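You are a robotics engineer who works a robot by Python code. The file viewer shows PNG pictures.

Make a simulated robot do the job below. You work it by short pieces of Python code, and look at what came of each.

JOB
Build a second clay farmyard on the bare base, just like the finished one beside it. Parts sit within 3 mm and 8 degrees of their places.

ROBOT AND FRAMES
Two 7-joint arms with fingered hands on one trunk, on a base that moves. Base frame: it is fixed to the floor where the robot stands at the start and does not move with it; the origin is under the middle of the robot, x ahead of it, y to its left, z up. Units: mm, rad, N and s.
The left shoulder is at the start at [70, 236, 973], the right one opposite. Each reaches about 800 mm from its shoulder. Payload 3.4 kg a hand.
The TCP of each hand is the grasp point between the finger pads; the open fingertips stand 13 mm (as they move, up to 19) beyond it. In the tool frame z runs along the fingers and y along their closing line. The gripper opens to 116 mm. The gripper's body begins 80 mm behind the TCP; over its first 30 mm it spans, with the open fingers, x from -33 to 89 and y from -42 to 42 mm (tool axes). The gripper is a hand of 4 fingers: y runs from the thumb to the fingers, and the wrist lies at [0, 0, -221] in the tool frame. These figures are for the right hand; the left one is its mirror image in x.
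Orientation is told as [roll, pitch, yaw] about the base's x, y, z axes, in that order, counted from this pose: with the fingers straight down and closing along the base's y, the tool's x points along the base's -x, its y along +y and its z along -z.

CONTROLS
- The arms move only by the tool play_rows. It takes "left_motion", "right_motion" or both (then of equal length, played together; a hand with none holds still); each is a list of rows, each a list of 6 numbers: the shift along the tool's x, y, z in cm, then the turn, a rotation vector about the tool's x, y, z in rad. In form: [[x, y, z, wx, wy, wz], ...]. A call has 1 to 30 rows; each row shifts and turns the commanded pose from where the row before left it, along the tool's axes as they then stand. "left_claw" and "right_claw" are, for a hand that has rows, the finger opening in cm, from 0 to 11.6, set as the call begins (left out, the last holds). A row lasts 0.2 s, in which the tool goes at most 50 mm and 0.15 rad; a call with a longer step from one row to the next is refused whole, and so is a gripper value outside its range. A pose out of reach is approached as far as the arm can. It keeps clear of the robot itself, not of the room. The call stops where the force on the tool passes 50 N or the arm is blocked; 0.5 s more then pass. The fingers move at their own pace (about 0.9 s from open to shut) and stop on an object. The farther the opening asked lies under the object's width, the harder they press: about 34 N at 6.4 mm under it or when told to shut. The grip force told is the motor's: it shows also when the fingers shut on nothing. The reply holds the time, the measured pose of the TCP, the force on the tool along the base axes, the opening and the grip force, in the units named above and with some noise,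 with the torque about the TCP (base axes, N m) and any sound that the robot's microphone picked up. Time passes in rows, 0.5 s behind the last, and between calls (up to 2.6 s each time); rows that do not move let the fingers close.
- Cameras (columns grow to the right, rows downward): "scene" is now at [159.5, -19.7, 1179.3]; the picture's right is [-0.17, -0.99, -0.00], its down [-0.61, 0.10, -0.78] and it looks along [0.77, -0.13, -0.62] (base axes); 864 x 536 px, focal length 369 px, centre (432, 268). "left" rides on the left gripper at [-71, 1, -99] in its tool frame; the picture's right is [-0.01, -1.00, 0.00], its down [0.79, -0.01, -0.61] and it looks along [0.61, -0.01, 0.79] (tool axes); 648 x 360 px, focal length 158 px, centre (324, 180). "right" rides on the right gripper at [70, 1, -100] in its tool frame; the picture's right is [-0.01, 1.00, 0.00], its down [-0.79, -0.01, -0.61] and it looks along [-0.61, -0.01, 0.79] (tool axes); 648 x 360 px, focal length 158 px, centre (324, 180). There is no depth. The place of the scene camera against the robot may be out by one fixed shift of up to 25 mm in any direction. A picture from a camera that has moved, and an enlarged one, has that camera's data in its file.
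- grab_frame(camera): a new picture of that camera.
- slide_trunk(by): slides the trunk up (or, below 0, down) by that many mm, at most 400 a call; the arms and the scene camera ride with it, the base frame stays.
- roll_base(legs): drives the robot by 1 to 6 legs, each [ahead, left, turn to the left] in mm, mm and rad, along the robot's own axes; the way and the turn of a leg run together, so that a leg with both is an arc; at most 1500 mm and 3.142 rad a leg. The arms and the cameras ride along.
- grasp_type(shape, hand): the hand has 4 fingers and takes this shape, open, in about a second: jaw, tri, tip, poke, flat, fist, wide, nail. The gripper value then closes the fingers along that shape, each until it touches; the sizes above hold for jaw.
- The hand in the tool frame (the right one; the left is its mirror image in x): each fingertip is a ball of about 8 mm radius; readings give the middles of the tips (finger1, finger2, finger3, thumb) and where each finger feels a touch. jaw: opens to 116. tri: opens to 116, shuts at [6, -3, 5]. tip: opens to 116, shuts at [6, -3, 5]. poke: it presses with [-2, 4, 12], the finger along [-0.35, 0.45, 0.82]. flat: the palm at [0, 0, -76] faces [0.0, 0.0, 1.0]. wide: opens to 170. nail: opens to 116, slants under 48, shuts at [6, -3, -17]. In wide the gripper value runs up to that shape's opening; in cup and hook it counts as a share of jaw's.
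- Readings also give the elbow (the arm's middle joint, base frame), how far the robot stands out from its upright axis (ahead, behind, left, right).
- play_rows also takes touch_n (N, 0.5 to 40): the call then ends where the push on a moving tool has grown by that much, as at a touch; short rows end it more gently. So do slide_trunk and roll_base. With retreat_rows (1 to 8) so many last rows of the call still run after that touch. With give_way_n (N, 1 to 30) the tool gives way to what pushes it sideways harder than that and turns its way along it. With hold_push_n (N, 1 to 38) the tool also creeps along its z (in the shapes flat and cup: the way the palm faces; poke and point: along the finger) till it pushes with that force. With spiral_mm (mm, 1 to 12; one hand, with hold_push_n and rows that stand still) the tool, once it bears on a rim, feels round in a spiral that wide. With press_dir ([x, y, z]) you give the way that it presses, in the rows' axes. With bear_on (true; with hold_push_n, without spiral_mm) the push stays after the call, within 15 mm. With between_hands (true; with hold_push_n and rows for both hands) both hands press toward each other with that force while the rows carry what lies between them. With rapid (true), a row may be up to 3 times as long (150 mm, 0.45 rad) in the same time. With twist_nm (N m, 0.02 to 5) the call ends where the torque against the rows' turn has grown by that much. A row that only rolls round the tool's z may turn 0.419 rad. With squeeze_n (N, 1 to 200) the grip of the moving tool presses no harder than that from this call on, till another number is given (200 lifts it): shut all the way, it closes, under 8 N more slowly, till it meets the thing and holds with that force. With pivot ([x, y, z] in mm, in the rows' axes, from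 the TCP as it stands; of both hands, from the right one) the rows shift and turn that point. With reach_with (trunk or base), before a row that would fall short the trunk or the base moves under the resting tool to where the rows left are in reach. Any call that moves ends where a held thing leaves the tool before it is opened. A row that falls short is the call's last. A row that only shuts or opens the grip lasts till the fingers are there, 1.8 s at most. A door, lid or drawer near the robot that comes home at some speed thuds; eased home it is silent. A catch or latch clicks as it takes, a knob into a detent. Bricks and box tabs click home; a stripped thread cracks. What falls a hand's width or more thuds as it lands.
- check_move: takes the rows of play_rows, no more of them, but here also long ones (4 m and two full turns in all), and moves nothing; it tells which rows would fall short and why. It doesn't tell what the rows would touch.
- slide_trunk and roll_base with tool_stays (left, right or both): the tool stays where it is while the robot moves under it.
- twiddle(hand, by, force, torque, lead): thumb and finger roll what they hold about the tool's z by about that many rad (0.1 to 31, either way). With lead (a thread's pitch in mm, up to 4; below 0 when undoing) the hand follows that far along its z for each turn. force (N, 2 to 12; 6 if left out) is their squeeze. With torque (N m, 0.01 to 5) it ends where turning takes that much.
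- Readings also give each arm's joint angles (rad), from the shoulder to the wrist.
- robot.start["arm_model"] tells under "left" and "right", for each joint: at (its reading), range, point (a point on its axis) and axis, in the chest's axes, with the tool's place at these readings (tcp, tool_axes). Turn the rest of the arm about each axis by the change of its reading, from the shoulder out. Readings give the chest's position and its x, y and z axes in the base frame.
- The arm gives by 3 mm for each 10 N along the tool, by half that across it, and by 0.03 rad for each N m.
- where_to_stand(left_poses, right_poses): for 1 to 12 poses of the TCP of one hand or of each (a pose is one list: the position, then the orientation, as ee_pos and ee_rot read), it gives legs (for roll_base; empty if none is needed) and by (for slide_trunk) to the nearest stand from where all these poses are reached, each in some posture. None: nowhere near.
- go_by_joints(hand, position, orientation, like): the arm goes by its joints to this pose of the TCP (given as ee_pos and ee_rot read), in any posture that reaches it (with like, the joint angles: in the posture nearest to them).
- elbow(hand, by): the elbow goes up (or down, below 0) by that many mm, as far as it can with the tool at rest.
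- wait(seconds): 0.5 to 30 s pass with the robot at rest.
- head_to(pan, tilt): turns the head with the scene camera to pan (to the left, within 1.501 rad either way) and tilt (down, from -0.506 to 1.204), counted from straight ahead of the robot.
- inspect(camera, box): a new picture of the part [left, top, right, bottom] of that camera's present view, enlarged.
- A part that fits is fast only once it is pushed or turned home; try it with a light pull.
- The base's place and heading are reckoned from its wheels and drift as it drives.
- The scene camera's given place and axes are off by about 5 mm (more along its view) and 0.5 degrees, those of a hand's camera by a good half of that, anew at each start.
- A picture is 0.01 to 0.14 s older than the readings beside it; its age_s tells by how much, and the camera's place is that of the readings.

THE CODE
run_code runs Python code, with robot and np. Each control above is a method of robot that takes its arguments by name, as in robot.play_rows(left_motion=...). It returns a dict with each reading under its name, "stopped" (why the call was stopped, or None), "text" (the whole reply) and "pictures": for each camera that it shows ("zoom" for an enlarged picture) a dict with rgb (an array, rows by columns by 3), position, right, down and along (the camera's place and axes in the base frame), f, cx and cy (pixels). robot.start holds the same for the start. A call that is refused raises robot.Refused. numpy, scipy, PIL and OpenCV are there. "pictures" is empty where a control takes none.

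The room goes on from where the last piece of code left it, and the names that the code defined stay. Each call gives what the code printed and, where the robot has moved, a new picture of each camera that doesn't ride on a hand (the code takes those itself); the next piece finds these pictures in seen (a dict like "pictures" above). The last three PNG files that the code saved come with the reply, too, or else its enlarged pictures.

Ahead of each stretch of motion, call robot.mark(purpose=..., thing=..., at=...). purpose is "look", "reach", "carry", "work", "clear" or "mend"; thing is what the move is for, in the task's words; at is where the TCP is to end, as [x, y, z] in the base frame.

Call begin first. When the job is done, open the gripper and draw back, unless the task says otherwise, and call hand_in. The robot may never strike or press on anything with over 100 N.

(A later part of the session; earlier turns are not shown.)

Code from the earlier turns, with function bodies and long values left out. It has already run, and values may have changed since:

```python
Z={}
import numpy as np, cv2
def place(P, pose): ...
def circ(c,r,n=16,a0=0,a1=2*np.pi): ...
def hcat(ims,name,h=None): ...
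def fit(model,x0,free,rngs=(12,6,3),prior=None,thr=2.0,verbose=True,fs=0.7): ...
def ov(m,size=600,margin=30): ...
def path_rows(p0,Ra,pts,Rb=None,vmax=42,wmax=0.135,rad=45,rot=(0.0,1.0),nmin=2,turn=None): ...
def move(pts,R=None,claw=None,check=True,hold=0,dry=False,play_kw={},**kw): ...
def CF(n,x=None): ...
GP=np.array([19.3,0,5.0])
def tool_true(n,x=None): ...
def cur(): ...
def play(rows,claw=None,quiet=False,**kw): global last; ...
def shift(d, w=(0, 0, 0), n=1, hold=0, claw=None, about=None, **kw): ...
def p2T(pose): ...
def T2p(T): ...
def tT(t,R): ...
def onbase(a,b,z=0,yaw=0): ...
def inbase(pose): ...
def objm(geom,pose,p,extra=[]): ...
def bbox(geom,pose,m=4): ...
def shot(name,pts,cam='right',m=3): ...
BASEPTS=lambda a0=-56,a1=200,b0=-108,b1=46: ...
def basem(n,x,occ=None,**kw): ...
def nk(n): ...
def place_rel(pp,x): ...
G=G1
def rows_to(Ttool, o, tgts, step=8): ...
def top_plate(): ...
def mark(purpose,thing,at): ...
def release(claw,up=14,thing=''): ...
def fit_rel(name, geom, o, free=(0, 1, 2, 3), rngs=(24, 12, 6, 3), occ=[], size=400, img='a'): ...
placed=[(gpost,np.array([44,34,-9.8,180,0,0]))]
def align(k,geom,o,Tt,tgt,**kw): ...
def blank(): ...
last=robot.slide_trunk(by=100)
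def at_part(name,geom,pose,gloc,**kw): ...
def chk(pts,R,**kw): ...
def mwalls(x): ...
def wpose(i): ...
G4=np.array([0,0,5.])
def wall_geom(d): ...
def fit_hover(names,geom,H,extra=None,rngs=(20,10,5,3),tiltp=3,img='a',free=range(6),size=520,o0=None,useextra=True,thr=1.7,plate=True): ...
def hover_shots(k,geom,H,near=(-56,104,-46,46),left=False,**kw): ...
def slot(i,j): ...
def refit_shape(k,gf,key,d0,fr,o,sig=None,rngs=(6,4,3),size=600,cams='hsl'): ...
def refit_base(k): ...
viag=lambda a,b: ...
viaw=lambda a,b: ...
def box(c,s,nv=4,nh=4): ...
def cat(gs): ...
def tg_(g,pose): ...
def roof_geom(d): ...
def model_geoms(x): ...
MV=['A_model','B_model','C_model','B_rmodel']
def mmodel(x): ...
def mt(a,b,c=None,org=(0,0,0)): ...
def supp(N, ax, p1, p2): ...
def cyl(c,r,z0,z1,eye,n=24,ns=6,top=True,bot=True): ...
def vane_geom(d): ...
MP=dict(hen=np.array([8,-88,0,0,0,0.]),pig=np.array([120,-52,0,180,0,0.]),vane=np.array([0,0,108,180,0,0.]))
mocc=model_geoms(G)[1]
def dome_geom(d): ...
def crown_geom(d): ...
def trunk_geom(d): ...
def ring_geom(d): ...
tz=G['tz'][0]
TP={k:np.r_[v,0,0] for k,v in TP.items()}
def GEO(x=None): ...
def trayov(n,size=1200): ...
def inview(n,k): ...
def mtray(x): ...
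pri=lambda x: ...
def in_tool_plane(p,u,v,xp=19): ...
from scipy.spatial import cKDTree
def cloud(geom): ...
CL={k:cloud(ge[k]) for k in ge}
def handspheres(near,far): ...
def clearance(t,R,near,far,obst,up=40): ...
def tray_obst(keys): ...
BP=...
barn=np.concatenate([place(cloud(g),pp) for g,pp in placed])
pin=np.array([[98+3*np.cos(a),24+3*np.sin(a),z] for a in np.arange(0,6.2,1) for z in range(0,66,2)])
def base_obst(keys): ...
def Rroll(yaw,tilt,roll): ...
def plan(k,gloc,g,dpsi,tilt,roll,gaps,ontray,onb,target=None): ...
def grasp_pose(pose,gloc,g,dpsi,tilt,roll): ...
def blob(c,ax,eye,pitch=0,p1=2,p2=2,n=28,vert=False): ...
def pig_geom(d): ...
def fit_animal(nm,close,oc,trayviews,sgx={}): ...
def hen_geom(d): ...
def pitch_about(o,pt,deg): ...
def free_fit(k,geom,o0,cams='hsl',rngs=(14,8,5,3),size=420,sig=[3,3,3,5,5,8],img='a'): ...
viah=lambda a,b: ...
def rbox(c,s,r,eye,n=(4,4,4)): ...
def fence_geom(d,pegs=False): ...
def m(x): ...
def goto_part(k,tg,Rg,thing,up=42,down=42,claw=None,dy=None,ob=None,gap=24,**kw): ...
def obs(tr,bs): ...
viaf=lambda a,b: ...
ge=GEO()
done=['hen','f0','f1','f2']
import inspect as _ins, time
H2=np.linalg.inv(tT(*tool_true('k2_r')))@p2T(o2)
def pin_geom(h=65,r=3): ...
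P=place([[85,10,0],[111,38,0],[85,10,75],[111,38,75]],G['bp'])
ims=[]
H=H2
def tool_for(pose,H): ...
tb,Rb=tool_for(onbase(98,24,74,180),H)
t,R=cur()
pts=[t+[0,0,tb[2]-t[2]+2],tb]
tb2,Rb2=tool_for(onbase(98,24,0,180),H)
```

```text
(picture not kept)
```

```python
mark('carry','silo blue ring',tb2)
r=move(pts,Rb,hold=2,rad=[40],rot=(0.15,0.85))
PIN=(pin_geom(),np.array([98,24,0,0,0,0.]))
kwb=dict(near=(40,200,-60,46),extra=[PIN,placed[1],placed[2]],left=True,free=(0,1,2,4,5))
print([np.round(p[1]) for p in placed])
o,Tt,H=hover_shots('k3',ge['blue'],H,rngs=(12,6,3),**kwb)
```

```text
t 240.5 stop: None | pos [830.4, -138.2, 871.6] rpy [  0.11   0.   109.03] F [0.8, 0.1, -0.5] T [-0.05, -0.01, -0.02] gap 20.0 grip 11.5
   q [-0.532, 1.66, 0.302, 1.422, -1.461, 1.351, 1.049] elbow [745.7, -429.5, 1158.8] chest z 1143.4
    right_mean force: [0.07, 0.06, -0.61]
    right_fingertips: [[18.7, 14.5, 2.8], [-19.7, 16.0, 3.5], [-18.7, -17.3, 4.0], [18.6, -13.9, 3.3]]
    right_touch: [[13.4, 11.8, 2.6], [-15.0, 13.2, 3.8], [-15.0, -13.3, 4.7], [15.1, -11.6, 3.0]]
    right joints allow a turn about the tool's z of: [1.92, -4.014]
   cam-tcp [ 831.05 -138.4   871.85] [  0.13   0.04 109.19]
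[array([ 44.,  34., -10., 180.,   0.,   0.]), array([ 44., -34., -10.,  90.,  -0.,   0.]), array([-44., -35., -10.,   0.,  -0.,  -0.]), array([-44.,  33., -10., -90.,   0.,  -0.]), array([ -1., -34.,   0.,   0.,  -0.,  -0.]), array([-45.,  -1.,   0., -90.,   0.,   0.]), array([43.,  2.,  0., 90., -0., -0.]), array([ 0., 34.,  0.,  2., -0.,  1.]), array([  8., -88.,   0.,  -0.,   0.,   0.]), array([  82., -100.,    0.,    0.,    0.,    0.]), array([ 152., -100.,    0.,    0.,    0.,    0.]), array([192., -54.,   0.,  90.,   0.,   0.])]
fit: ['28/52 0.78', '38/54 0.50', '77/122 0.40', '128/141 0.16', '98/141 0.46', '132/139 0.21']
fit: ['16/31 0.99', '27/37 0.29', '26/28 0.34']
noise [-0.58 -0.54  0.61  0.07  0.02  1.09] [ 0.18  0.31  0.19  0.46 -0.26  0.05] [ 0.65 -0.49  1.02 -0.28 -0.42  0.29] sd [0.13 0.1  0.08 0.32 0.31]
expected [  98.82   25.17   74.93 -179.8     0.15   -0.17]
part on base [  99.31   25.68   73.64 -179.8    -1.39    1.73]
at 240 s; pictures: scene, a.png
```

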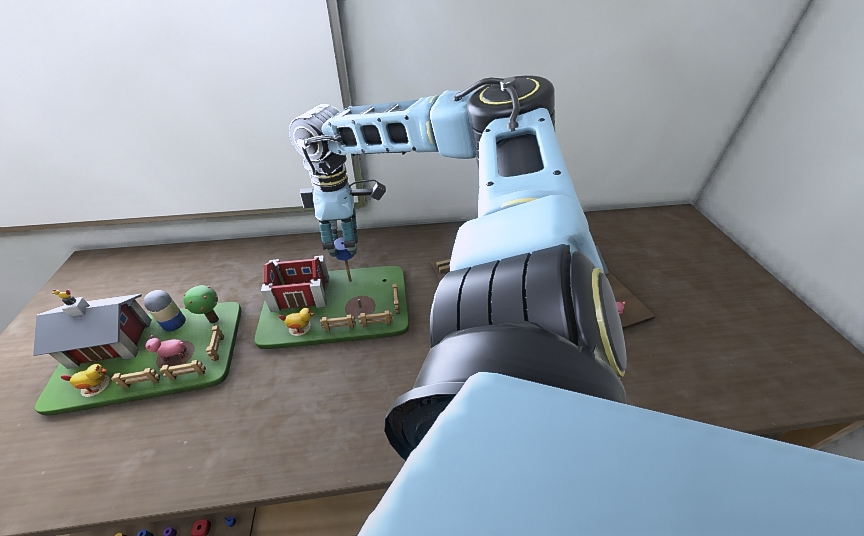

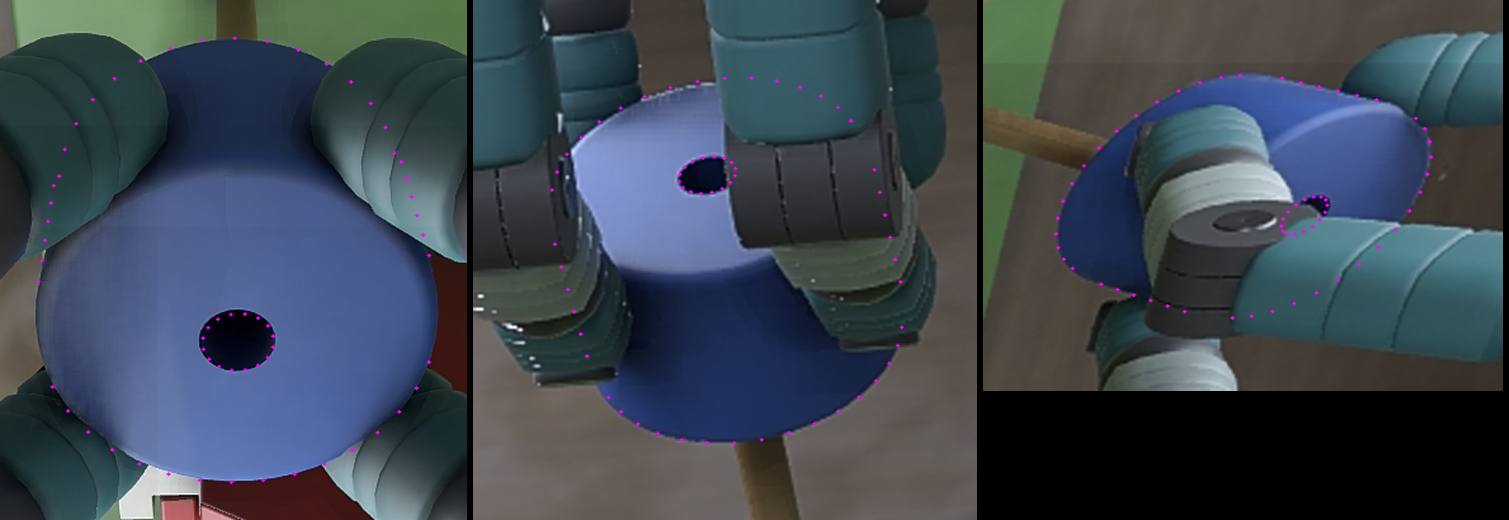

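```python
p=CF('k3_h'); ex=[objm(g,place_rel(pp,G),p) for g,pp in kwb['extra']]; om=objm(ge['blue'],o,p)
m1=basem('k3_h',G,om[2]); 
hcat([ov((p,np.concatenate([m1[1]]+[e_[1] for e_ in ex]+[om[1]]),None),1000)],'a')
```

```text
at 240 s; pictures: a.png
```

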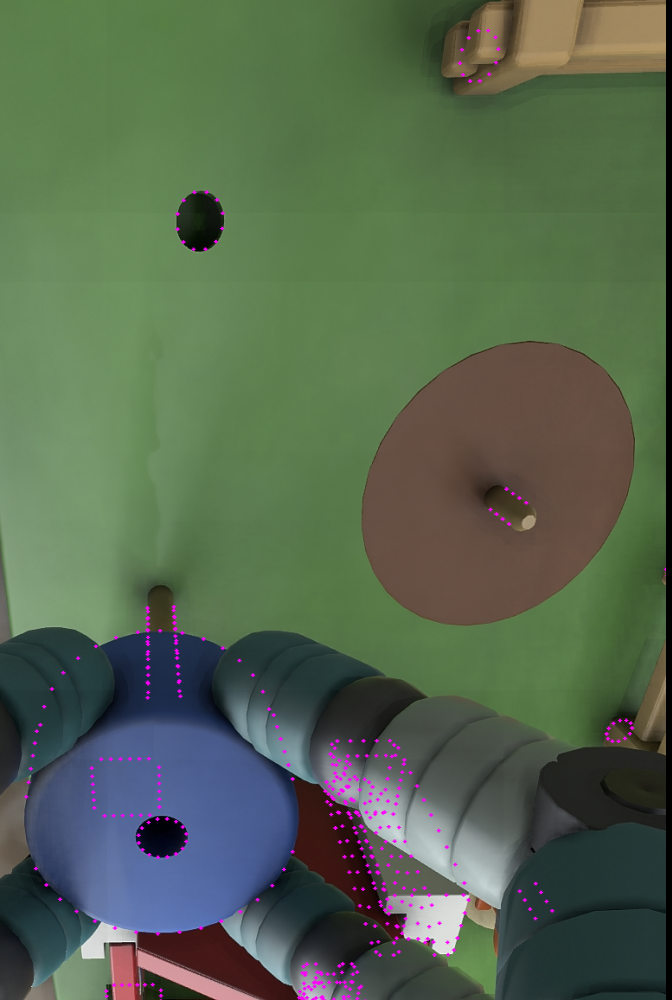

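```python
def fing_occ(Ttool,eye,tips=None,grow=2.0):
    tips=np.array(last['right_fingertips']) if tips is None else tips
    near=max(0,abs(tips[0][1]-tips[3][1])-16); far=max(0,abs(tips[1][1]-tips[2][1])-16)
    S=handspheres(near,far)[:84]; C=S[:,:3]@Ttool[:3,:3].T+Ttool[:3,3]; out=[]
    a=np.linspace(0,2*np.pi,8,endpoint=False)[:,None]
    for c,r in zip(C[::2],S[::2,3]):
        d=c-eye; d/=np.linalg.norm(d); u=np.cross(d,[0.3,0.5,0.81]); u/=np.linalg.norm(u); v=np.cross(d,u)
        out.append(c-d*r*0.5+(r+grow)*(np.cos(a)*u+np.sin(a)*v))
    return out
PATCH=(lambda e:(circ((0,0,0.2),G['patch'][0],40),[]),np.array([120,-52,0,0,0,0.]))
def fit_hover2(names,geom,H,extra=None,rngs=(12,6,3),tiltp=3,img='a',free=range(6),size=520,o0=None,thr=1.7,plate=True,occl=None,showref=False):
    Tt0=tT(*tool_true(names[0])); FO={n:fing_occ(Tt0,CF(n)['position']) for n in names}
    occl=placed if occl is None else occl
    OC={n:sum([objm(g,place_rel(pp,G),CF(n))[2]() for g,pp in occl],[]) for n in names}
    def m(x,which):
        out=[]
        for n in names:
            p=CF(n,x); om=objm(geom,x['o'],p); oc=lambda om=om,n=n:om[2]()+FO[n]+OC[n]; occ2=lambda oc=oc:oc()+(top_plate() if plate else [])
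            if which==1:
                out.append(basem(n,x,oc)); ex=[objm(g,place_rel(pp,x),p) for g,pp in (extra or [])]
                if ex: out.append((p,np.concatenate([e[1] for e in ex]),occ2))
            else: out.append((p,om[1],occ2))
        return out
    ks=[nk(n) for n in names]; x=dict(G,o=T2p(Tt0@H) if o0 is None else o0); pri=lambda x:np.concatenate([x[k]/[2,2,2,1,1,1] for k in ks])
    x=fit(lambda x:m(x,1),x,{k:None for k in ks},rngs=(20,8,3),prior=pri)
    for k in ks: G[k]=x[k]
    if showref: hcat([ov(k,900) for k in m(x,1)[:2]],'b')
    o0=T2p(tT(*tool_true(names[0]))@H) if o0 is None else o0; x['o']=o0.copy()
    x=fit(lambda x:m(x,2),x,dict(o=list(free)),rngs=rngs,thr=thr,prior=lambda x:np.r_[(x['o'][:3]-o0[:3])/3,(x['o'][3]-o0[3])/10,(x['o'][4:]-o0[4:])/tiltp])
    print('noise',*[x[k] for k in ks],'sd',x['_sd']); print('expected',inbase(o0)); print('part on base',inbase(x['o']))
    if img: hcat([ov(k,size) for k in m(x,2)],img)
    return x['o']
fit_hover_old=fit_hover; fit_hover=fit_hover2
kwb=dict(near=(20,210,-112,50),extra=[PIN,PATCH,placed[9],placed[10],placed[11],placed[0],placed[1]],left=True,free=(0,1,2,4,5))
t0=time.time(); o,Tt,H=hover_shots('k4',ge['blue'],H,rngs=(12,6,3),showref=True,**kwb); print(time.time()-t0)
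```

```text
fit: ['10/27 1.71', '193/323 0.76', '61/68 0.19', '457/560 0.48', '66/71 0.21', '417/442 0.19']
fit: ['18/28 0.27', '12/12 0.31', '18/18 0.13']
noise [-0.68 -0.63 -0.1  -0.74 -1.59  0.68] [ 0.8  -1.06 -1.51 -1.01 -0.44 -0.44] [ 0.53 -0.26  0.96  0.72 -0.88  0.82] sd [0.17 0.11 0.09 0.41 0.33]
expected [  99.73   26.     74.21 -179.84   -1.47    1.69]
part on base [  99.3    25.29   73.62 -179.84    0.75    1.22]
25.865068197250366
at 240 s; pictures: b.png, a.png
```

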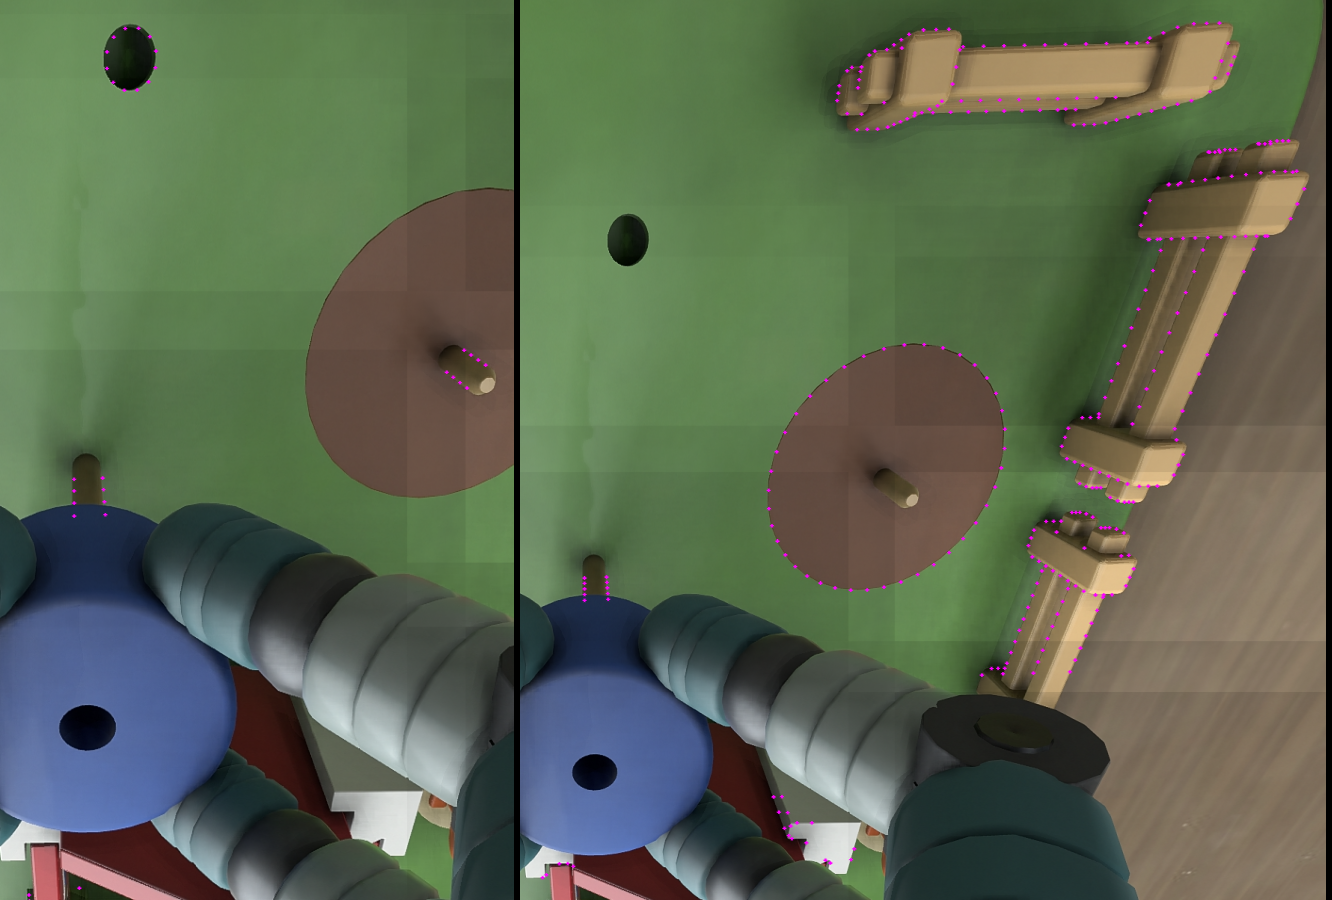

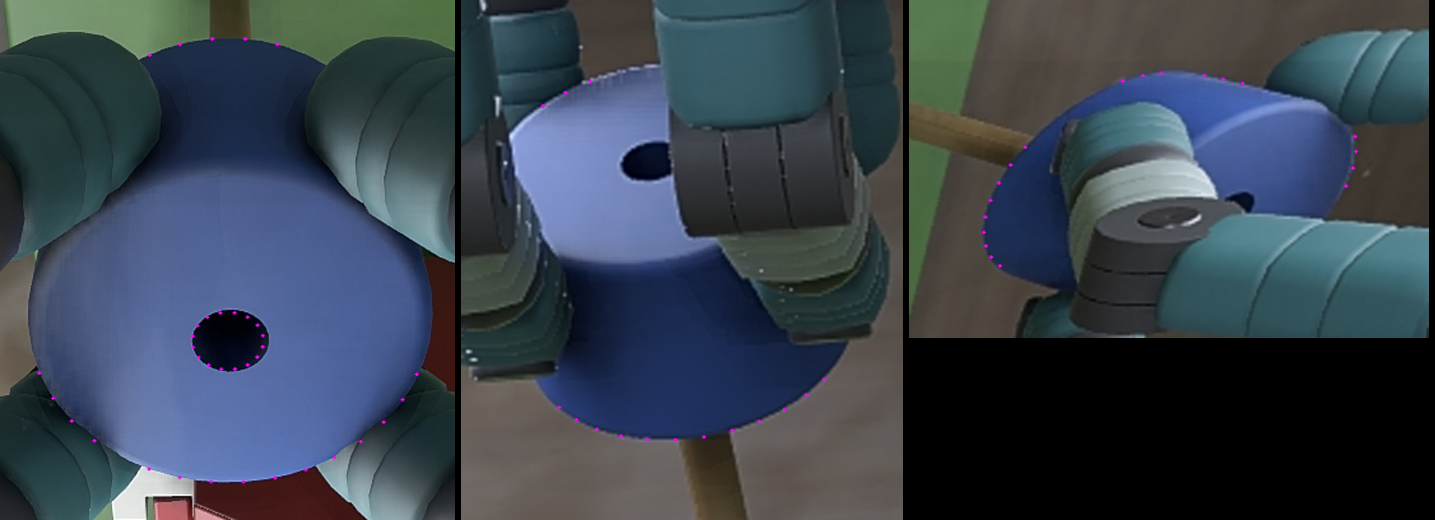

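```python
kwb=dict(near=(20,210,-112,50),extra=[PIN,PATCH,placed[0],placed[1]],left=True,free=(0,1,2,4,5),occl=placed[:9])
o,Tt,H=hover_shots('k5',ge['blue'],H,rngs=(6,3),img=None,**kwb)
yaw=inbase(o)[3]
o,Tt,H=align('k6',ge['blue'],o,Tt,onbase(98,24,69,yaw),**kwb)
```

```text
fit: ['24/55 1.10', '66/69 0.24', '74/113 0.28', '147/153 0.14', '93/129 0.43', '155/166 0.22']
fit: ['18/29 0.69', '12/12 0.06', '18/18 0.25']
noise [-0.7  -0.38  0.33  0.31  0.31  1.  ] [ 0.19  0.09  0.21  0.24 -0.28 -0.15] [ 1.05 -0.45  1.38  0.07 -0.58  0.14] sd [0.18 0.11 0.1  0.42 0.31]
expected [  98.96   25.05   73.36 -179.79    0.85    1.28]
part on base [  99.06   25.26   73.6  -179.79    0.36    0.94]
fit: ['31/61 0.95', '65/66 0.38', '77/112 0.27', '147/153 0.14', '92/128 0.42', '154/165 0.21']
fit: ['17/29 0.76', '12/12 0.25', '17/17 0.20']
noise [-0.12 -1.26 -0.19  0.33  0.36  1.03] [ 0.09  0.14  0.13  0.23 -0.27 -0.11] [ 1.04 -0.47  1.43  0.04 -0.58  0.13] sd [0.17 0.11 0.1  0.41 0.31]
expected [  96.59   24.2    69.39 -179.85   -0.43   -0.12]
part on base [  96.46   24.42   69.29 -179.85   -0.99   -0.41]
at 242 s; pictures: scene, a.png
```

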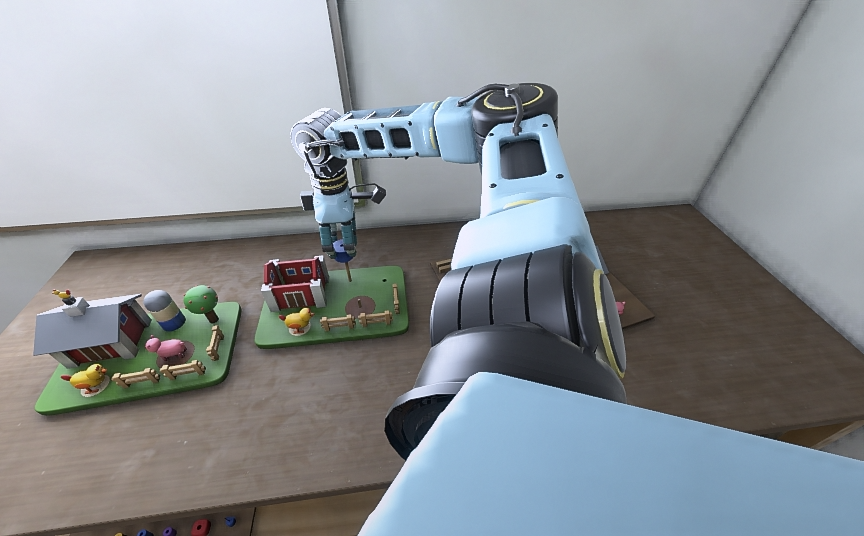

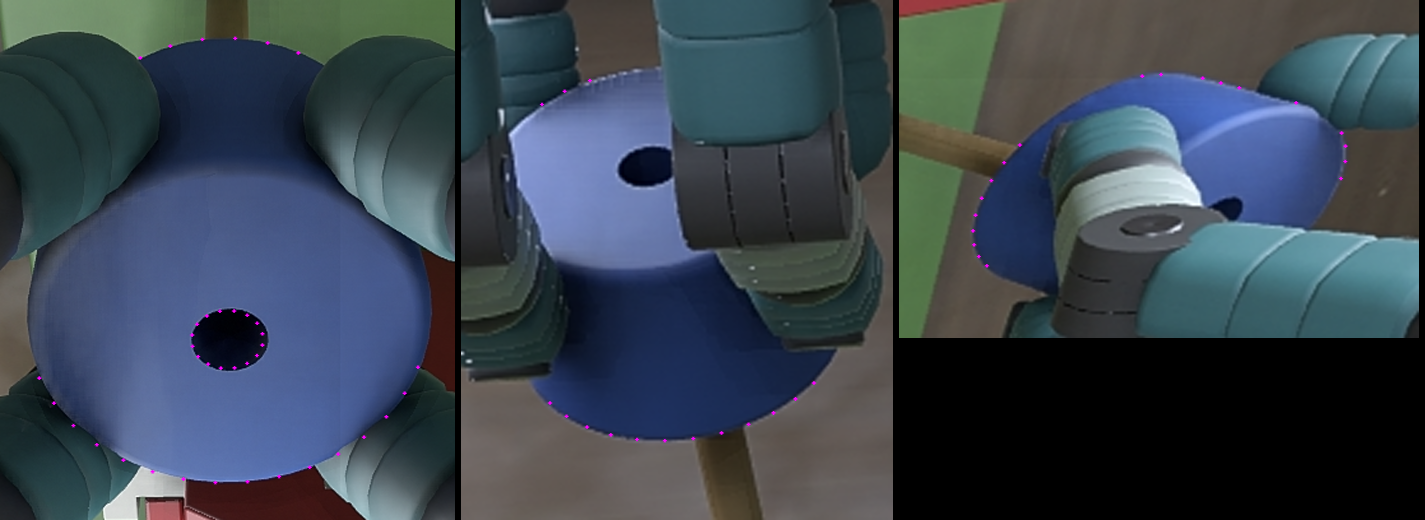

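```python
def rows_multi(Tt,o,segs):
    Hh=np.linalg.inv(Tt)@p2T(o); rows=[]
    for tgp,step in segs:
        rows+=rows_to(Tt,o,[tgp],step=step); o=np.array(tgp,float); Tt=p2T(o)@np.linalg.inv(Hh)
    return rows
yaw=inbase(o)[3]
rows=rows_multi(Tt,o,[(onbase(97.8,24,68,yaw),1.2),(onbase(97.8,24,58,yaw),2.1),(onbase(98,24,5,yaw),4.9),(onbase(98,24,-2.5,yaw),2.0)]); print(len(rows))
r=play(rows,touch_n=3.5)
o,Tt,H=hover_shots('k7',ge['blue'],H,rngs=(12,6,3),**kwb)
```

```text
22
t 246.7 stop: None | pos [828.1, -139.3, 798.7] rpy [  0.23  -0.34 109.21] F [-0.2, 0.2, 0.9] T [0.01, 0.04, 0.01] gap 20.1 grip 11.9
   q [-0.878, 1.808, 0.293, 1.346, -1.244, 1.028, 0.993] elbow [736.9, -397.0, 1169.3] chest z 1143.4
    right_fingertips: [[18.7, 14.5, 2.8], [-19.7, 16.0, 3.5], [-18.7, -17.2, 3.2], [19.0, -15.8, 2.7]]
    right_touch: [[13.5, 12.2, 3.8], [-15.8, 13.4, 3.8], [-15.1, -14.8, 4.1], [15.6, -11.3, 3.7]]
    right joints allow a turn about the tool's z of: [2.094, -4.014]
   cam-tcp [ 830.7  -138.15  797.44] [  0.17  -0.36 109.14]
fit: ['26/53 1.02', '36/45 0.51', '60/96 0.56', '102/107 0.18', '68/105 0.48', '109/116 0.23']
fit: ['16/21 0.22', '9/11 0.21', '13/13 0.27']
noise [ 0.77  0.18 -0.61  0.52  0.24  0.13] [ 0.23  0.18 -0.05  0.34 -0.27 -0.16] [ 0.86 -0.33  1.28  0.02 -0.31  0.01] sd [0.18 0.13 0.13 0.49 0.27]
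expected [  98.54   23.77    0.16 -179.8    -0.19    0.25]
part on base [  98.2    23.65    0.17 -179.8    -0.25   -0.7 ]
at 247 s; pictures: scene, a.png
```

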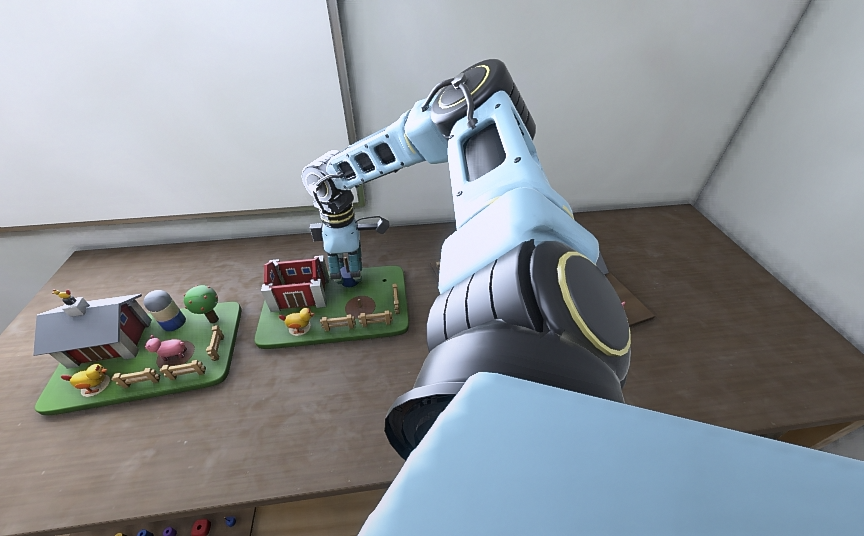

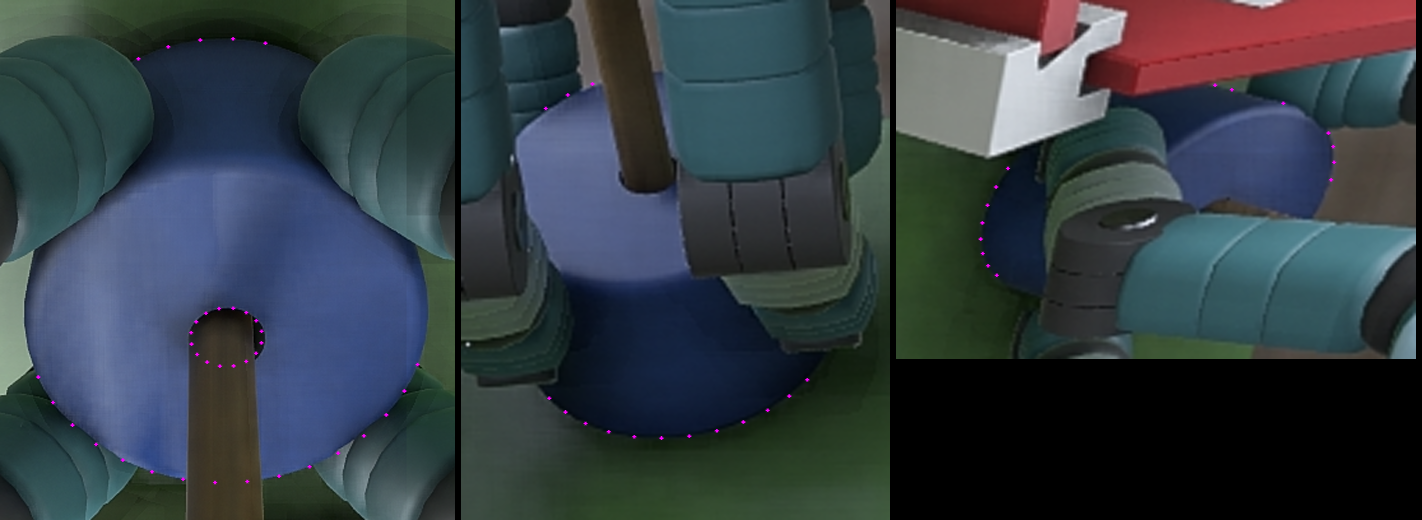

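```python
mark('work','press silo blue ring home',cur()[0]-[0,0,1.5])
r=shift([0,0,-4],n=3,touch_n=4)
def base_obst(keys): 
    o={k:cKDTree(place(place(CL[k],BP[k]),G['bp'])) for k in keys}; o['barn']=cKDTree(place(barn,G['bp']))
    if 'dome' not in keys: o['pin']=cKDTree(place(pin,G['bp']))
    return o
done=done+['blue']
print(G['pig'])
for dpsi,tilt,roll in [(0,10,8),(0,0,0),(0,10,0),(0,15,8),(180,10,-8)]:
    print(dpsi,tilt,roll); plan('pig',[0,0,21],GP,dpsi,tilt,roll,[(24,0),(24,24),(36,36)],['crown','roof','dome','trunk','vane'],done)
blank()
```

```text
t 247.8 stop: stopped in row 3 (right hand): the force on the tool changed by as much as was asked; the commanded pose now lies on the row's line, as far along as the tool got | pos [828.5, -139.3, 798.6] rpy [  0.34  -0.34 109.21] F [-0.1, 0.2, 1.9] T [0.0, 0.06, -0.01] gap 20.0 grip 11.8
   q [-0.881, 1.81, 0.293, 1.342, -1.239, 1.028, 0.99] elbow [739.3, -392.9, 1168.5] chest z 1143.3
    right_fingertips: [[18.7, 14.5, 2.8], [-19.7, 16.0, 3.5], [-18.7, -17.2, 3.2], [19.0, -15.8, 2.7]]
    right_touch: [[15.1, 11.1, 4.7], [-15.1, 13.0, 3.9], [-14.6, -13.6, 3.6], [14.7, -11.0, 3.8]]
    right joints allow a turn about the tool's z of: [2.094, -4.014]
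    stopped in row 3 (right hand): the force on the tool changed by as much as was asked; the commanded pose now lies on the row's line, as far along as the tool got
   cam-tcp [ 831.16 -138.24  797.36] [  0.2   -0.37 109.13]
[  0.    19.81  21.22  12.48  13.61   2.78   2.36  19.13  34.33  10.21  12.02  11.45 -21.1   25.92   3.45  29.16  32.5    3.03   4.42   3.66  19.73  10.3
  43.8    2.     2.38   3.63   0.1   13.48   7.97   3.05   2.3 ]
0 10 8
pig tray psi -148 [({}, np.float64(10.0)), ({}, np.float64(10.0)), ({}, np.float64(9.2))]
pig base psi 109 [({'f1': np.float64(10.9)}, np.float64(9.9)), ({'f1': np.float64(10.9), 'pin': np.float64(8.3)}, np.float64(9.9)), ({'f0': np.float64(11.2), 'f1': np.float64(7.1), 'pin': np.float64(6.4)}, np.float64(9.1))]
0 0 0
pig tray psi -148 [({}, np.float64(12.7)), ({}, np.float64(12.7)), ({}, np.float64(12.7))]
pig base psi 109 [({'f0': np.float64(10.5), 'f1': np.float64(7.9)}, np.float64(12.7)), ({'f0': np.float64(9.8), 'f1': np.float64(7.9)}, np.float64(12.7)), ({'f0': np.float64(5.5), 'f1': np.float64(3.8)}, np.float64(12.7))]
0 10 0
pig tray psi -148 [({}, np.float64(12.8)), ({}, np.float64(12.8)), ({}, np.float64(12.8))]
pig base psi 109 [({'f0': np.float64(11.9), 'f1': np.float64(6.9)}, np.float64(12.7)), ({'f0': np.float64(11.9), 'f1': np.float64(6.9)}, np.float64(12.7)), ({'f0': np.float64(8.2), 'f1': np.float64(2.6)}, np.float64(12.7))]
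0 15 8
pig tray psi -148 [({}, np.float64(10.0)), ({}, np.float64(10.0)), ({'crown': np.float64(11.5)}, np.float64(9.2))]
pig base psi 109 [({'f1': np.float64(10.5), 'pin': np.float64(11.2)}, np.float64(10.0)), ({'f1': np.float64(10.5), 'pin': np.float64(7.4)}, np.float64(10.0)), ({'f0': np.float64(11.4), 'f1': np.float64(6.7), 'pin': np.float64(5.5)}, np.float64(9.1))]
180 10 -8
pig tray psi 32 [({'crown': np.float64(0.6)}, np.float64(10.0)), ({'crown': np.float64(-6.8)}, np.float64(10.0)), ({'crown': np.float64(-8.9)}, np.float64(9.2))]
pig base psi 289 [({'pin': np.float64(9.7)}, np.float64(9.9)), ({'pin': np.float64(9.7)}, np.float64(9.9)), ({'f0': np.float64(9.4), 'f1': np.float64(8.2), 'pin': np.float64(8.1)}, np.float64(9.1))]
at 248 s; pictures: scene, z.png
```

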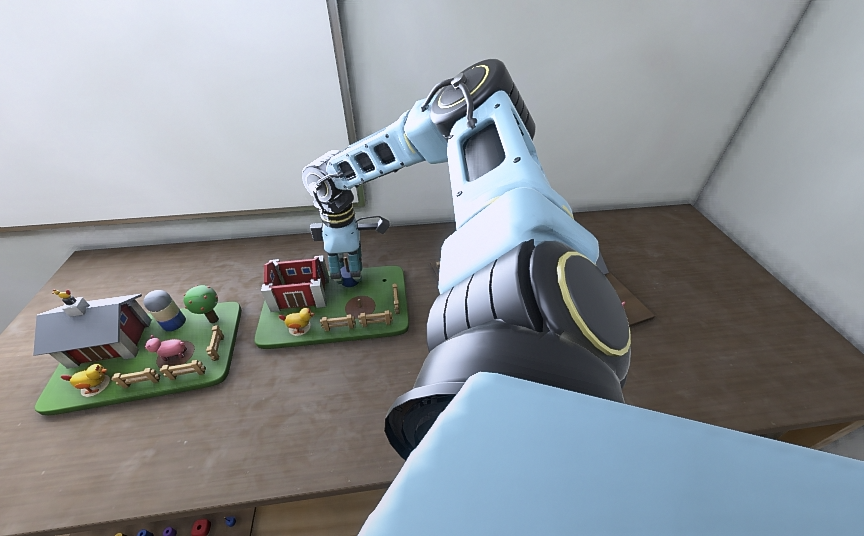

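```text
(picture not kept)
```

```python
gl=[5.05,0,27.05]
for tilt,roll in [(22.4,0),(22.4,4),(22.4,8)]:
    print(tilt,roll); plan('pig',gl,G4,0,tilt,roll,[(22,22),(30,30),(36,36)],['crown','roof','dome','trunk','vane'],done)
    tg,Rg=grasp_pose(np.zeros(6),gl,G4,0,tilt,roll); tr=cKDTree(CL['pig'])
    for gap in(23,36):
        S=handspheres(gap,gap); C=S[:,:3]@Rg.T+tg; d=tr.query(C)[0]-S[:,3]
        print(' gap',gap,'tips',np.round(C[[0,21,42,63]],1).tolist()); print('   ',np.round(d[:84].reshape(4,21)[:,:10],1))
tg,Rg=grasp_pose(TP['pig'],gl,G4,0,22.4,4); t,R=cur()
print(tg,-Rg[:,2])
print(chk([t+[0,0,70],tg+[0,0,70],tg],Rg,rad=[24,24],rot=(0.12,0.85)))
blank()
```

```text
22.4 0
pig tray psi -148 [({'crown': np.float64(2.5)}, np.float64(11.5)), ({'crown': np.float64(1.5)}, np.float64(11.5)), ({'crown': np.float64(0.6)}, np.float64(11.5))]
pig base psi 109 [({'f1': np.float64(7.1)}, np.float64(11.5)), ({'f0': np.float64(11.2), 'f1': np.float64(4.3)}, np.float64(11.5)), ({'f0': np.float64(8.9), 'f1': np.float64(2.1)}, np.float64(11.5))]
 gap 23 tips [[-12.5, 19.5, 19.8], [-12.5, -19.5, 19.8], [22.6, 19.5, 34.3], [22.6, -19.5, 34.3]]
    [[-0.6  0.9  2.9  4.8  6.9  9.2 11.7 11.2 16.4 21.9]
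 [-0.6  1.   2.9  4.9  7.1  9.4 11.7 11.2 16.4 21.9]
 [-0.8  0.6  1.7  2.4  3.7  5.4  7.4  6.9 11.8 16.8]
 [-0.8  0.6  1.7  2.4  3.7  5.4  7.4  6.9 11.8 17.1]]
 gap 36 tips [[-12.5, 26.0, 19.8], [-12.5, -26.0, 19.8], [22.6, 26.0, 34.3], [22.6, -26.0, 34.3]]
    [[ 5.8  7.1  8.7 10.6 12.4 14.4 16.5 16.  20.7 25.4]
 [ 5.8  7.2  8.8 10.5 12.4 14.6 16.7 16.2 20.7 25.4]
 [ 5.7  6.9  7.6  8.4  9.6 11.  12.7 12.2 16.3 20.7]
 [ 5.7  6.9  7.6  8.4  9.6 11.  12.7 12.2 16.3 20.9]]
22.4 4
pig tray psi -148 [({'crown': np.float64(0.6)}, np.float64(10.2)), ({'crown': np.float64(-0.4)}, np.float64(9.9)), ({'crown': np.float64(-1.2)}, np.float64(9.7))]
pig base psi 109 [({'f1': np.float64(8.5)}, np.float64(10.2)), ({'f1': np.float64(5.6)}, np.float64(9.9)), ({'f0': np.float64(10.7), 'f1': np.float64(3.5)}, np.float64(9.7))]
 gap 23 tips [[-12.5, 20.0, 21.2], [-12.5, -18.9, 18.5], [22.6, 18.9, 35.6], [22.6, -20.0, 32.9]]
    [[-0.2  1.4  3.2  5.1  7.3  9.6 11.9 11.4 16.7 22.2]
 [-0.9  0.6  2.6  4.6  6.8  9.1 11.4 10.9 16.1 21.6]
 [-1.3 -0.1  0.4  1.3  2.6  4.4  6.5  6.  10.8 16.1]
 [-0.3  1.2  2.8  3.7  4.9  6.5  8.4  7.9 12.6 17.9]]
 gap 36 tips [[-12.5, 26.4, 21.6], [-12.5, -25.4, 18.0], [22.6, 25.4, 36.1], [22.6, -26.4, 32.5]]
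    [[ 6.2  7.5  9.2 10.9 12.7 14.8 16.9 16.4 20.9 25.7]
 [ 5.4  6.7  8.4 10.2 12.  14.1 16.4 15.9 20.4 25.2]
 [ 5.1  5.9  6.3  7.3  8.4  9.9 11.7 11.2 15.4 19.8]
 [ 6.2  7.5  8.9  9.6 10.8 12.1 13.7 13.2 17.2 21.6]]
22.4 8
pig tray psi -148 [({'crown': np.float64(-1.0)}, np.float64(9.0)), ({'crown': np.float64(-2.2)}, np.float64(8.4)), ({'crown': np.float64(-3.1)}, np.float64(8.0))]
pig base psi 109 [({'f1': np.float64(9.9)}, np.float64(8.9)), ({'f1': np.float64(7.1)}, np.float64(8.3)), ({'f1': np.float64(5.1)}, np.float64(7.9))]
 gap 23 tips [[-12.5, 20.3, 22.6], [-12.5, -18.3, 17.2], [22.6, 18.3, 36.9], [22.6, -20.3, 31.5]]
    [[ 0.2  1.9  3.5  5.5  7.6  9.8 12.2 11.7 17.  22.6]
 [-1.5  0.2  2.1  4.3  6.5  8.8 11.1 10.6 15.8 21.3]
 [-2.  -1.  -0.9  0.1  1.5  3.5  5.6  5.1 10.1 15.5]
 [ 0.2  1.7  3.4  5.   6.1  7.7  9.5  9.  13.6 18.7]]
 gap 36 tips [[-12.5, 26.8, 23.5], [-12.5, -24.7, 16.3], [22.6, 24.7, 37.8], [22.6, -26.8, 30.6]]
    [[ 6.6  8.   9.6 11.3 13.1 15.1 17.1 16.6 21.2 26.1]
 [ 4.7  6.4  7.9  9.8 11.8 13.8 16.  15.5 20.1 24.9]
 [ 4.5  4.6  5.2  6.   7.3  9.  10.9 10.4 14.5 19.2]
 [ 6.5  8.   9.6 10.9 12.  13.3 14.9 14.4 18.2 22.5]]
[ 852.43 -657.95  801.58] [0.29 0.25 0.92]
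(21, 'every row is in reach')
at 248 s; pictures: scene, z.png
```

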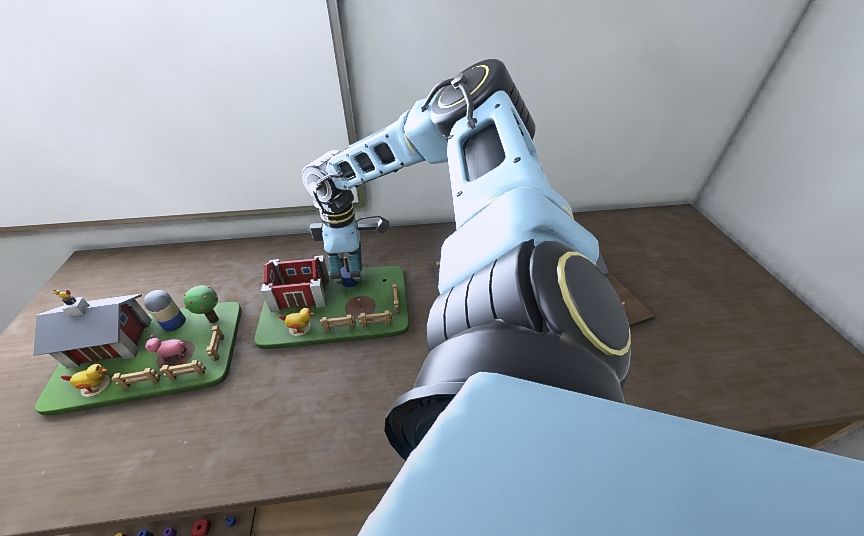

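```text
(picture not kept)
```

```python
for tilt in(10,14,18):
    gl=[5.0,0,27.0]
    for roll in (-3,0,3):
        print(tilt,roll); plan('pig',gl,G4,0,tilt,roll,[(22,22),(28,28),(36,36)],['crown','roof','dome','trunk','vane'],done)
    tg,Rg=grasp_pose(np.zeros(6),gl,G4,0,tilt,0); S=handspheres(23,23); C=S[:,:3]@Rg.T+tg; print(np.round(C[[0,42]],1).tolist())
blank()
```

```text
10 -3
pig tray psi -148 [({'crown': np.float64(8.4)}, np.float64(14.4)), ({'crown': np.float64(7.2)}, np.float64(14.3)), ({'crown': np.float64(6.0)}, np.float64(14.1))]
pig base psi 109 [({'f0': np.float64(10.7), 'f1': np.float64(7.5)}, np.float64(14.4)), ({'f0': np.float64(8.8), 'f1': np.float64(5.2)}, np.float64(14.2)), ({'f0': np.float64(5.8), 'f1': np.float64(2.3)}, np.float64(14.0))]
10 0
pig tray psi -148 [({'crown': np.float64(7.4)}, np.float64(15.4)), ({'crown': np.float64(6.3)}, np.float64(15.4)), ({'crown': np.float64(5.0)}, np.float64(15.4))]
pig base psi 109 [({'f1': np.float64(8.7)}, np.float64(15.4)), ({'f0': np.float64(10.3), 'f1': np.float64(6.5)}, np.float64(15.4)), ({'f0': np.float64(7.3), 'f1': np.float64(3.8)}, np.float64(15.4))]
10 3
pig tray psi -148 [({'crown': np.float64(6.4)}, np.float64(14.4)), ({'crown': np.float64(5.3)}, np.float64(14.3)), ({'crown': np.float64(4.1)}, np.float64(14.1))]
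pig base psi 109 [({'f1': np.float64(10.0)}, np.float64(14.4)), ({'f0': np.float64(11.7), 'f1': np.float64(8.0)}, np.float64(14.2)), ({'f0': np.float64(8.5), 'f1': np.float64(5.3), 'pin': np.float64(12.0)}, np.float64(14.0))]
[[-13.7, 19.5, 23.7], [23.7, 19.5, 30.3]]
14 -3
pig tray psi -148 [({'crown': np.float64(7.1)}, np.float64(13.1)), ({'crown': np.float64(5.9)}, np.float64(13.0)), ({'crown': np.float64(4.8)}, np.float64(12.8))]
pig base psi 109 [({'f0': np.float64(11.4), 'f1': np.float64(6.9)}, np.float64(13.1)), ({'f0': np.float64(9.4), 'f1': np.float64(4.8)}, np.float64(12.9)), ({'f0': np.float64(6.4), 'f1': np.float64(1.8)}, np.float64(12.7))]
14 0
pig tray psi -148 [({'crown': np.float64(5.8)}, np.float64(14.1)), ({'crown': np.float64(4.9)}, np.float64(14.1)), ({'crown': np.float64(3.7)}, np.float64(14.1))]
pig base psi 109 [({'f1': np.float64(8.2)}, np.float64(14.1)), ({'f0': np.float64(10.9), 'f1': np.float64(5.9)}, np.float64(14.1)), ({'f0': np.float64(7.7), 'f1': np.float64(3.1)}, np.float64(14.1))]
14 3
pig tray psi -148 [({'crown': np.float64(4.7)}, np.float64(13.1)), ({'crown': np.float64(3.9)}, np.float64(13.0)), ({'crown': np.float64(2.7)}, np.float64(12.8))]
pig base psi 109 [({'f1': np.float64(9.4)}, np.float64(13.1)), ({'f1': np.float64(7.2)}, np.float64(12.9)), ({'f0': np.float64(9.1), 'f1': np.float64(4.6)}, np.float64(12.7))]
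[[-13.4, 19.5, 22.4], [23.4, 19.5, 31.6]]
18 -3
pig tray psi -148 [({'crown': np.float64(5.4)}, np.float64(11.9)), ({'crown': np.float64(4.5)}, np.float64(11.7)), ({'crown': np.float64(3.4)}, np.float64(11.5))]
pig base psi 109 [({'f1': np.float64(6.3)}, np.float64(11.8)), ({'f0': np.float64(10.0), 'f1': np.float64(4.6)}, np.float64(11.6)), ({'f0': np.float64(6.9), 'f1': np.float64(1.5)}, np.float64(11.4))]
18 0
pig tray psi -148 [({'crown': np.float64(4.2)}, np.float64(12.8)), ({'crown': np.float64(3.4)}, np.float64(12.8)), ({'crown': np.float64(2.2)}, np.float64(12.8))]
pig base psi 109 [({'f1': np.float64(7.8)}, np.float64(12.8)), ({'f0': np.float64(11.4), 'f1': np.float64(5.5)}, np.float64(12.8)), ({'f0': np.float64(8.3), 'f1': np.float64(2.5)}, np.float64(12.8))]
18 3
pig tray psi -148 [({'crown': np.float64(3.2)}, np.float64(11.9)), ({'crown': np.float64(2.4)}, np.float64(11.7)), ({'crown': np.float64(1.0)}, np.float64(11.5))]
pig base psi 109 [({'f1': np.float64(8.8)}, np.float64(11.8)), ({'f1': np.float64(6.6)}, np.float64(11.6)), ({'f0': np.float64(9.6), 'f1': np.float64(3.8)}, np.float64(11.4))]
[[-13.1, 19.5, 21.1], [23.1, 19.5, 32.9]]
at 248 s; pictures: z.png
```

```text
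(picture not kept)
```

```python
placed.append((ge['blue'],np.array([98,24,0,180,0,0.])))
gl=[5.0,0,27.0]
tg,Rg=grasp_pose(TP['pig'],gl,G4,0,16,0)
r=release(34,up=70,thing='silo blue ring')
ob=obs(['trunk','vane','roof','dome','beige','crown','pig'],done)
r=goto_part('pig',tg+[0,0,28],Rg,'pig',up=74,down=45,claw=36,gap=36,ob=ob)
e,H,o=at_part('l1_r',ge['pig'],TP['pig'],gl)
shot('l1_c',bbox(ge['crown'],TP['crown'])); oc=fit_rel('l1_c',ge['crown'],TP['crown'],free=(0,1,2),img='b')
```

```text
least room {'blue': 1.7, 't_pig': 11.2}
t 254.0 stop: None | pos [852.2, -659.5, 831.0] rpy [  -0.29  -16.1  -148.22] F [-0.6, -0.8, 0.1] T [0.0, 0.0, 0.01] gap 35.8 grip 0.1
   q [-1.121, 0.447, 1.489, 1.405, -2.08, 1.883, -1.92] elbow [598.4, -670.7, 1039.9] chest z 1144.8
    right_mean force: [-0.03, -0.26, -0.31]
    right_fingertips: [[18.5, 26.6, 6.1], [-19.5, 26.0, 5.9], [-18.4, -26.4, 4.8], [17.9, -25.5, 4.7]]
    right joints allow a turn about the tool's z of: [4.887, -1.047]
   cam-tcp [ 850.66 -658.26  828.41] [  -0.3   -16.08 -148.12]
fit: ['40/90 1.24']
moved by [ 0.73  2.59 -0.72  1.61  0.    0.  ] sd [0.1  0.07 0.17 0.13]
grasp point in tool [10.65 -0.53 30.45]
fit: ['41/62 0.63']
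moved by [ 1.19  0.93 -2.76  0.    0.    0.  ] sd [0.04 0.03 0.08]
at 254 s; pictures: scene, a.png, b.png
```

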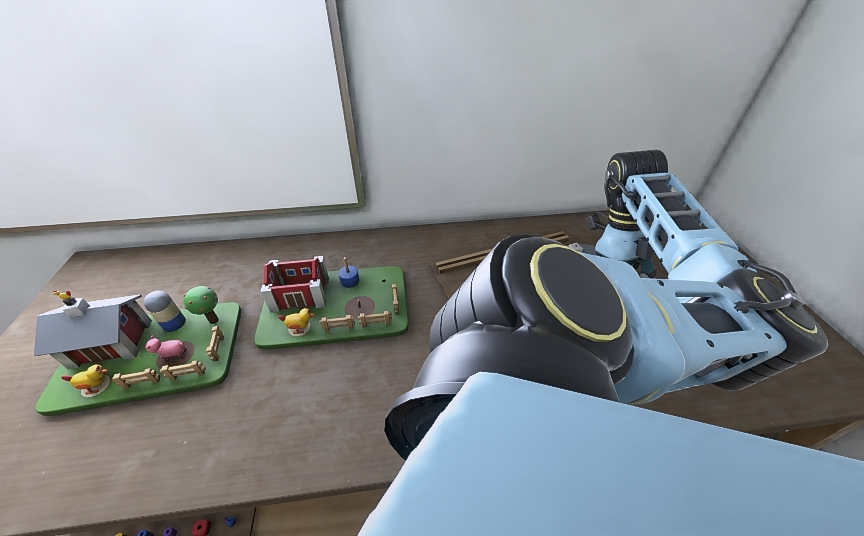

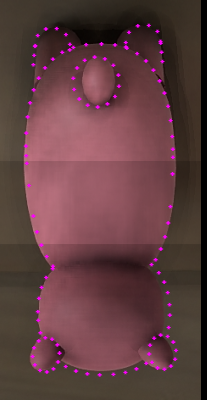

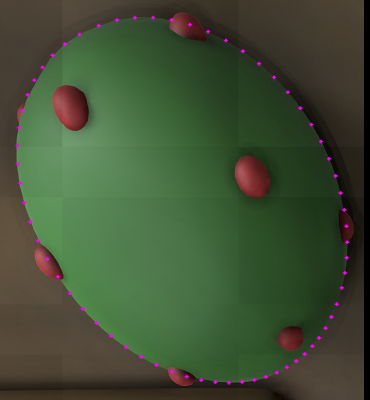

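```python
p=CF('l1_r'); hcat([ov(objm(ge['pig'],o,p),1000)],'a'); print(MV); print([k for k in Z if 'pig' in k])
```

```text
['A_model', 'B_model', 'C_model', 'B_rmodel']
[]
at 254 s; pictures: a.png
```

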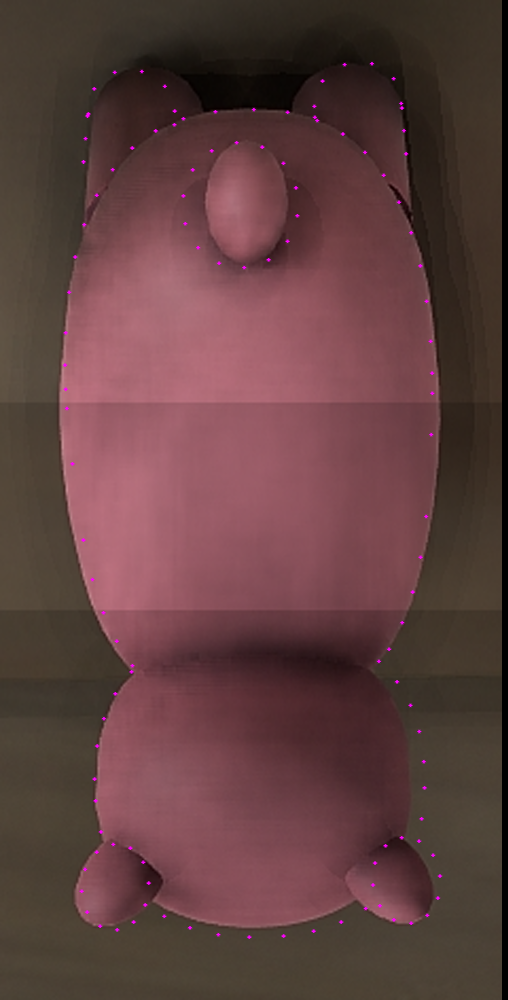

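```python
print(list(Z.keys())[:60])
for nm in ['TV','tv','trayviews','TVs']:
    if nm in globals(): print(nm,globals()[nm])
def pig_geom2(d):
    def g(e):
        gs=[blob(np.array([d[0],0,d[1]]),d[2:5],e,0,d[5],d[6],48),blob(np.array([d[7],0,d[8]]),d[9:12],e,0,d[30],d[30],n=36),blob(np.array([d[12],0,d[13]]),[d[14],d[31],d[32]],e,n=14),blob(np.array([d[15],0,d[16]]),d[17:20],e,n=14)]
        gs+=[blob(np.array([d[20],s*d[21],d[22]]),d[23:26],e,n=12) for s in(-1,1)]+[cyl((d[26]+u*d[27],s*d[28]),d[29],0.5,9,e,n=10,ns=3,top=False) for s in(-1,1) for u in(-1,1)]
        return cat(gs)
    return g
d0=np.r_[G['pig'],2.3,3.4]; d0[10]=11.2; d0[3]=12.9; d0[29]=3.5
def m(x):
    g=pig_geom2(x['d']); return [objm(g,T2p(p2T(G['mp'])@p2T(x['o'])),CF(n),mocc) for n in MV]+[objm(g,x['oc'],CF('l1_r'))]
sg=np.ones(len(d0))*0.8; sg[0]=0.1
o1=o.copy(); o1[3]-=1.2
xx=fit(m,dict(d=d0,o=MP['pig'],oc=o1),dict(d=None,o=[3],oc=[0,1,2,3]),rngs=(14,10,6,3),prior=lambda x:np.r_[(x['d']-d0)/sg,(x['oc'][2]-tz)/1.5])
print(xx['d'],xx['o'],xx['oc']-TP['pig']); M=m(xx); hcat([ov(M[i],600,12) for i in(0,1,-1)],'a')
```

```text
['model', 'base', 'tray', 'm1', 't1', 't2', 'left0', 'right0', 'l1', 'r1', 'r2', 'ft', 'ft2', 'm2', 'low', 'lb', 'rb', 'A_model', 'A_base', 'A_tray', 'A_left', 'A_right', 'A_edgeL', 'A_edgeR', 'B_model', 'B_base', 'B_r', 'B_l', 'B_rbase', 'B_rmodel', 'B_lall', 'C_base', 'C_model', 'C_tray', 'C_r', 'C_l', 'C_rbase', 'C_lbase', 'BR2', 'b', 'D_f', 'D_base', 'D_tray', 'D_sc', 'D_tips', 'D_sbase', 'E_f', 'E_post', 'E_sc', 'E_base', 'E_p2', 'E_tips', 'F_post', 'G_h', 'G_s', 'H_h', 'H_s', 'I_h', 'I_s', 'J_h']
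TV ['D_tips', 'E_tips']
fit: ['108/140 0.44', '98/133 0.52', '87/135 0.72', '117/141 0.53', '80/112 0.39']
[ -0.1   19.72  21.08  12.99  13.26   2.7    2.39  18.98  34.4    9.89  11.55  10.86 -21.53  25.87   3.09  29.52  32.63   2.65   4.24   3.59  19.67   9.96
  43.76   1.95   2.66   3.56   0.05  12.93   7.06   3.9    2.24   2.41   3.93] [120.  -52.    0.  180.3   0.    0. ] [ 0.31  2.43 -1.12  0.41  0.    0.  ]
at 254 s; pictures: a.png
```

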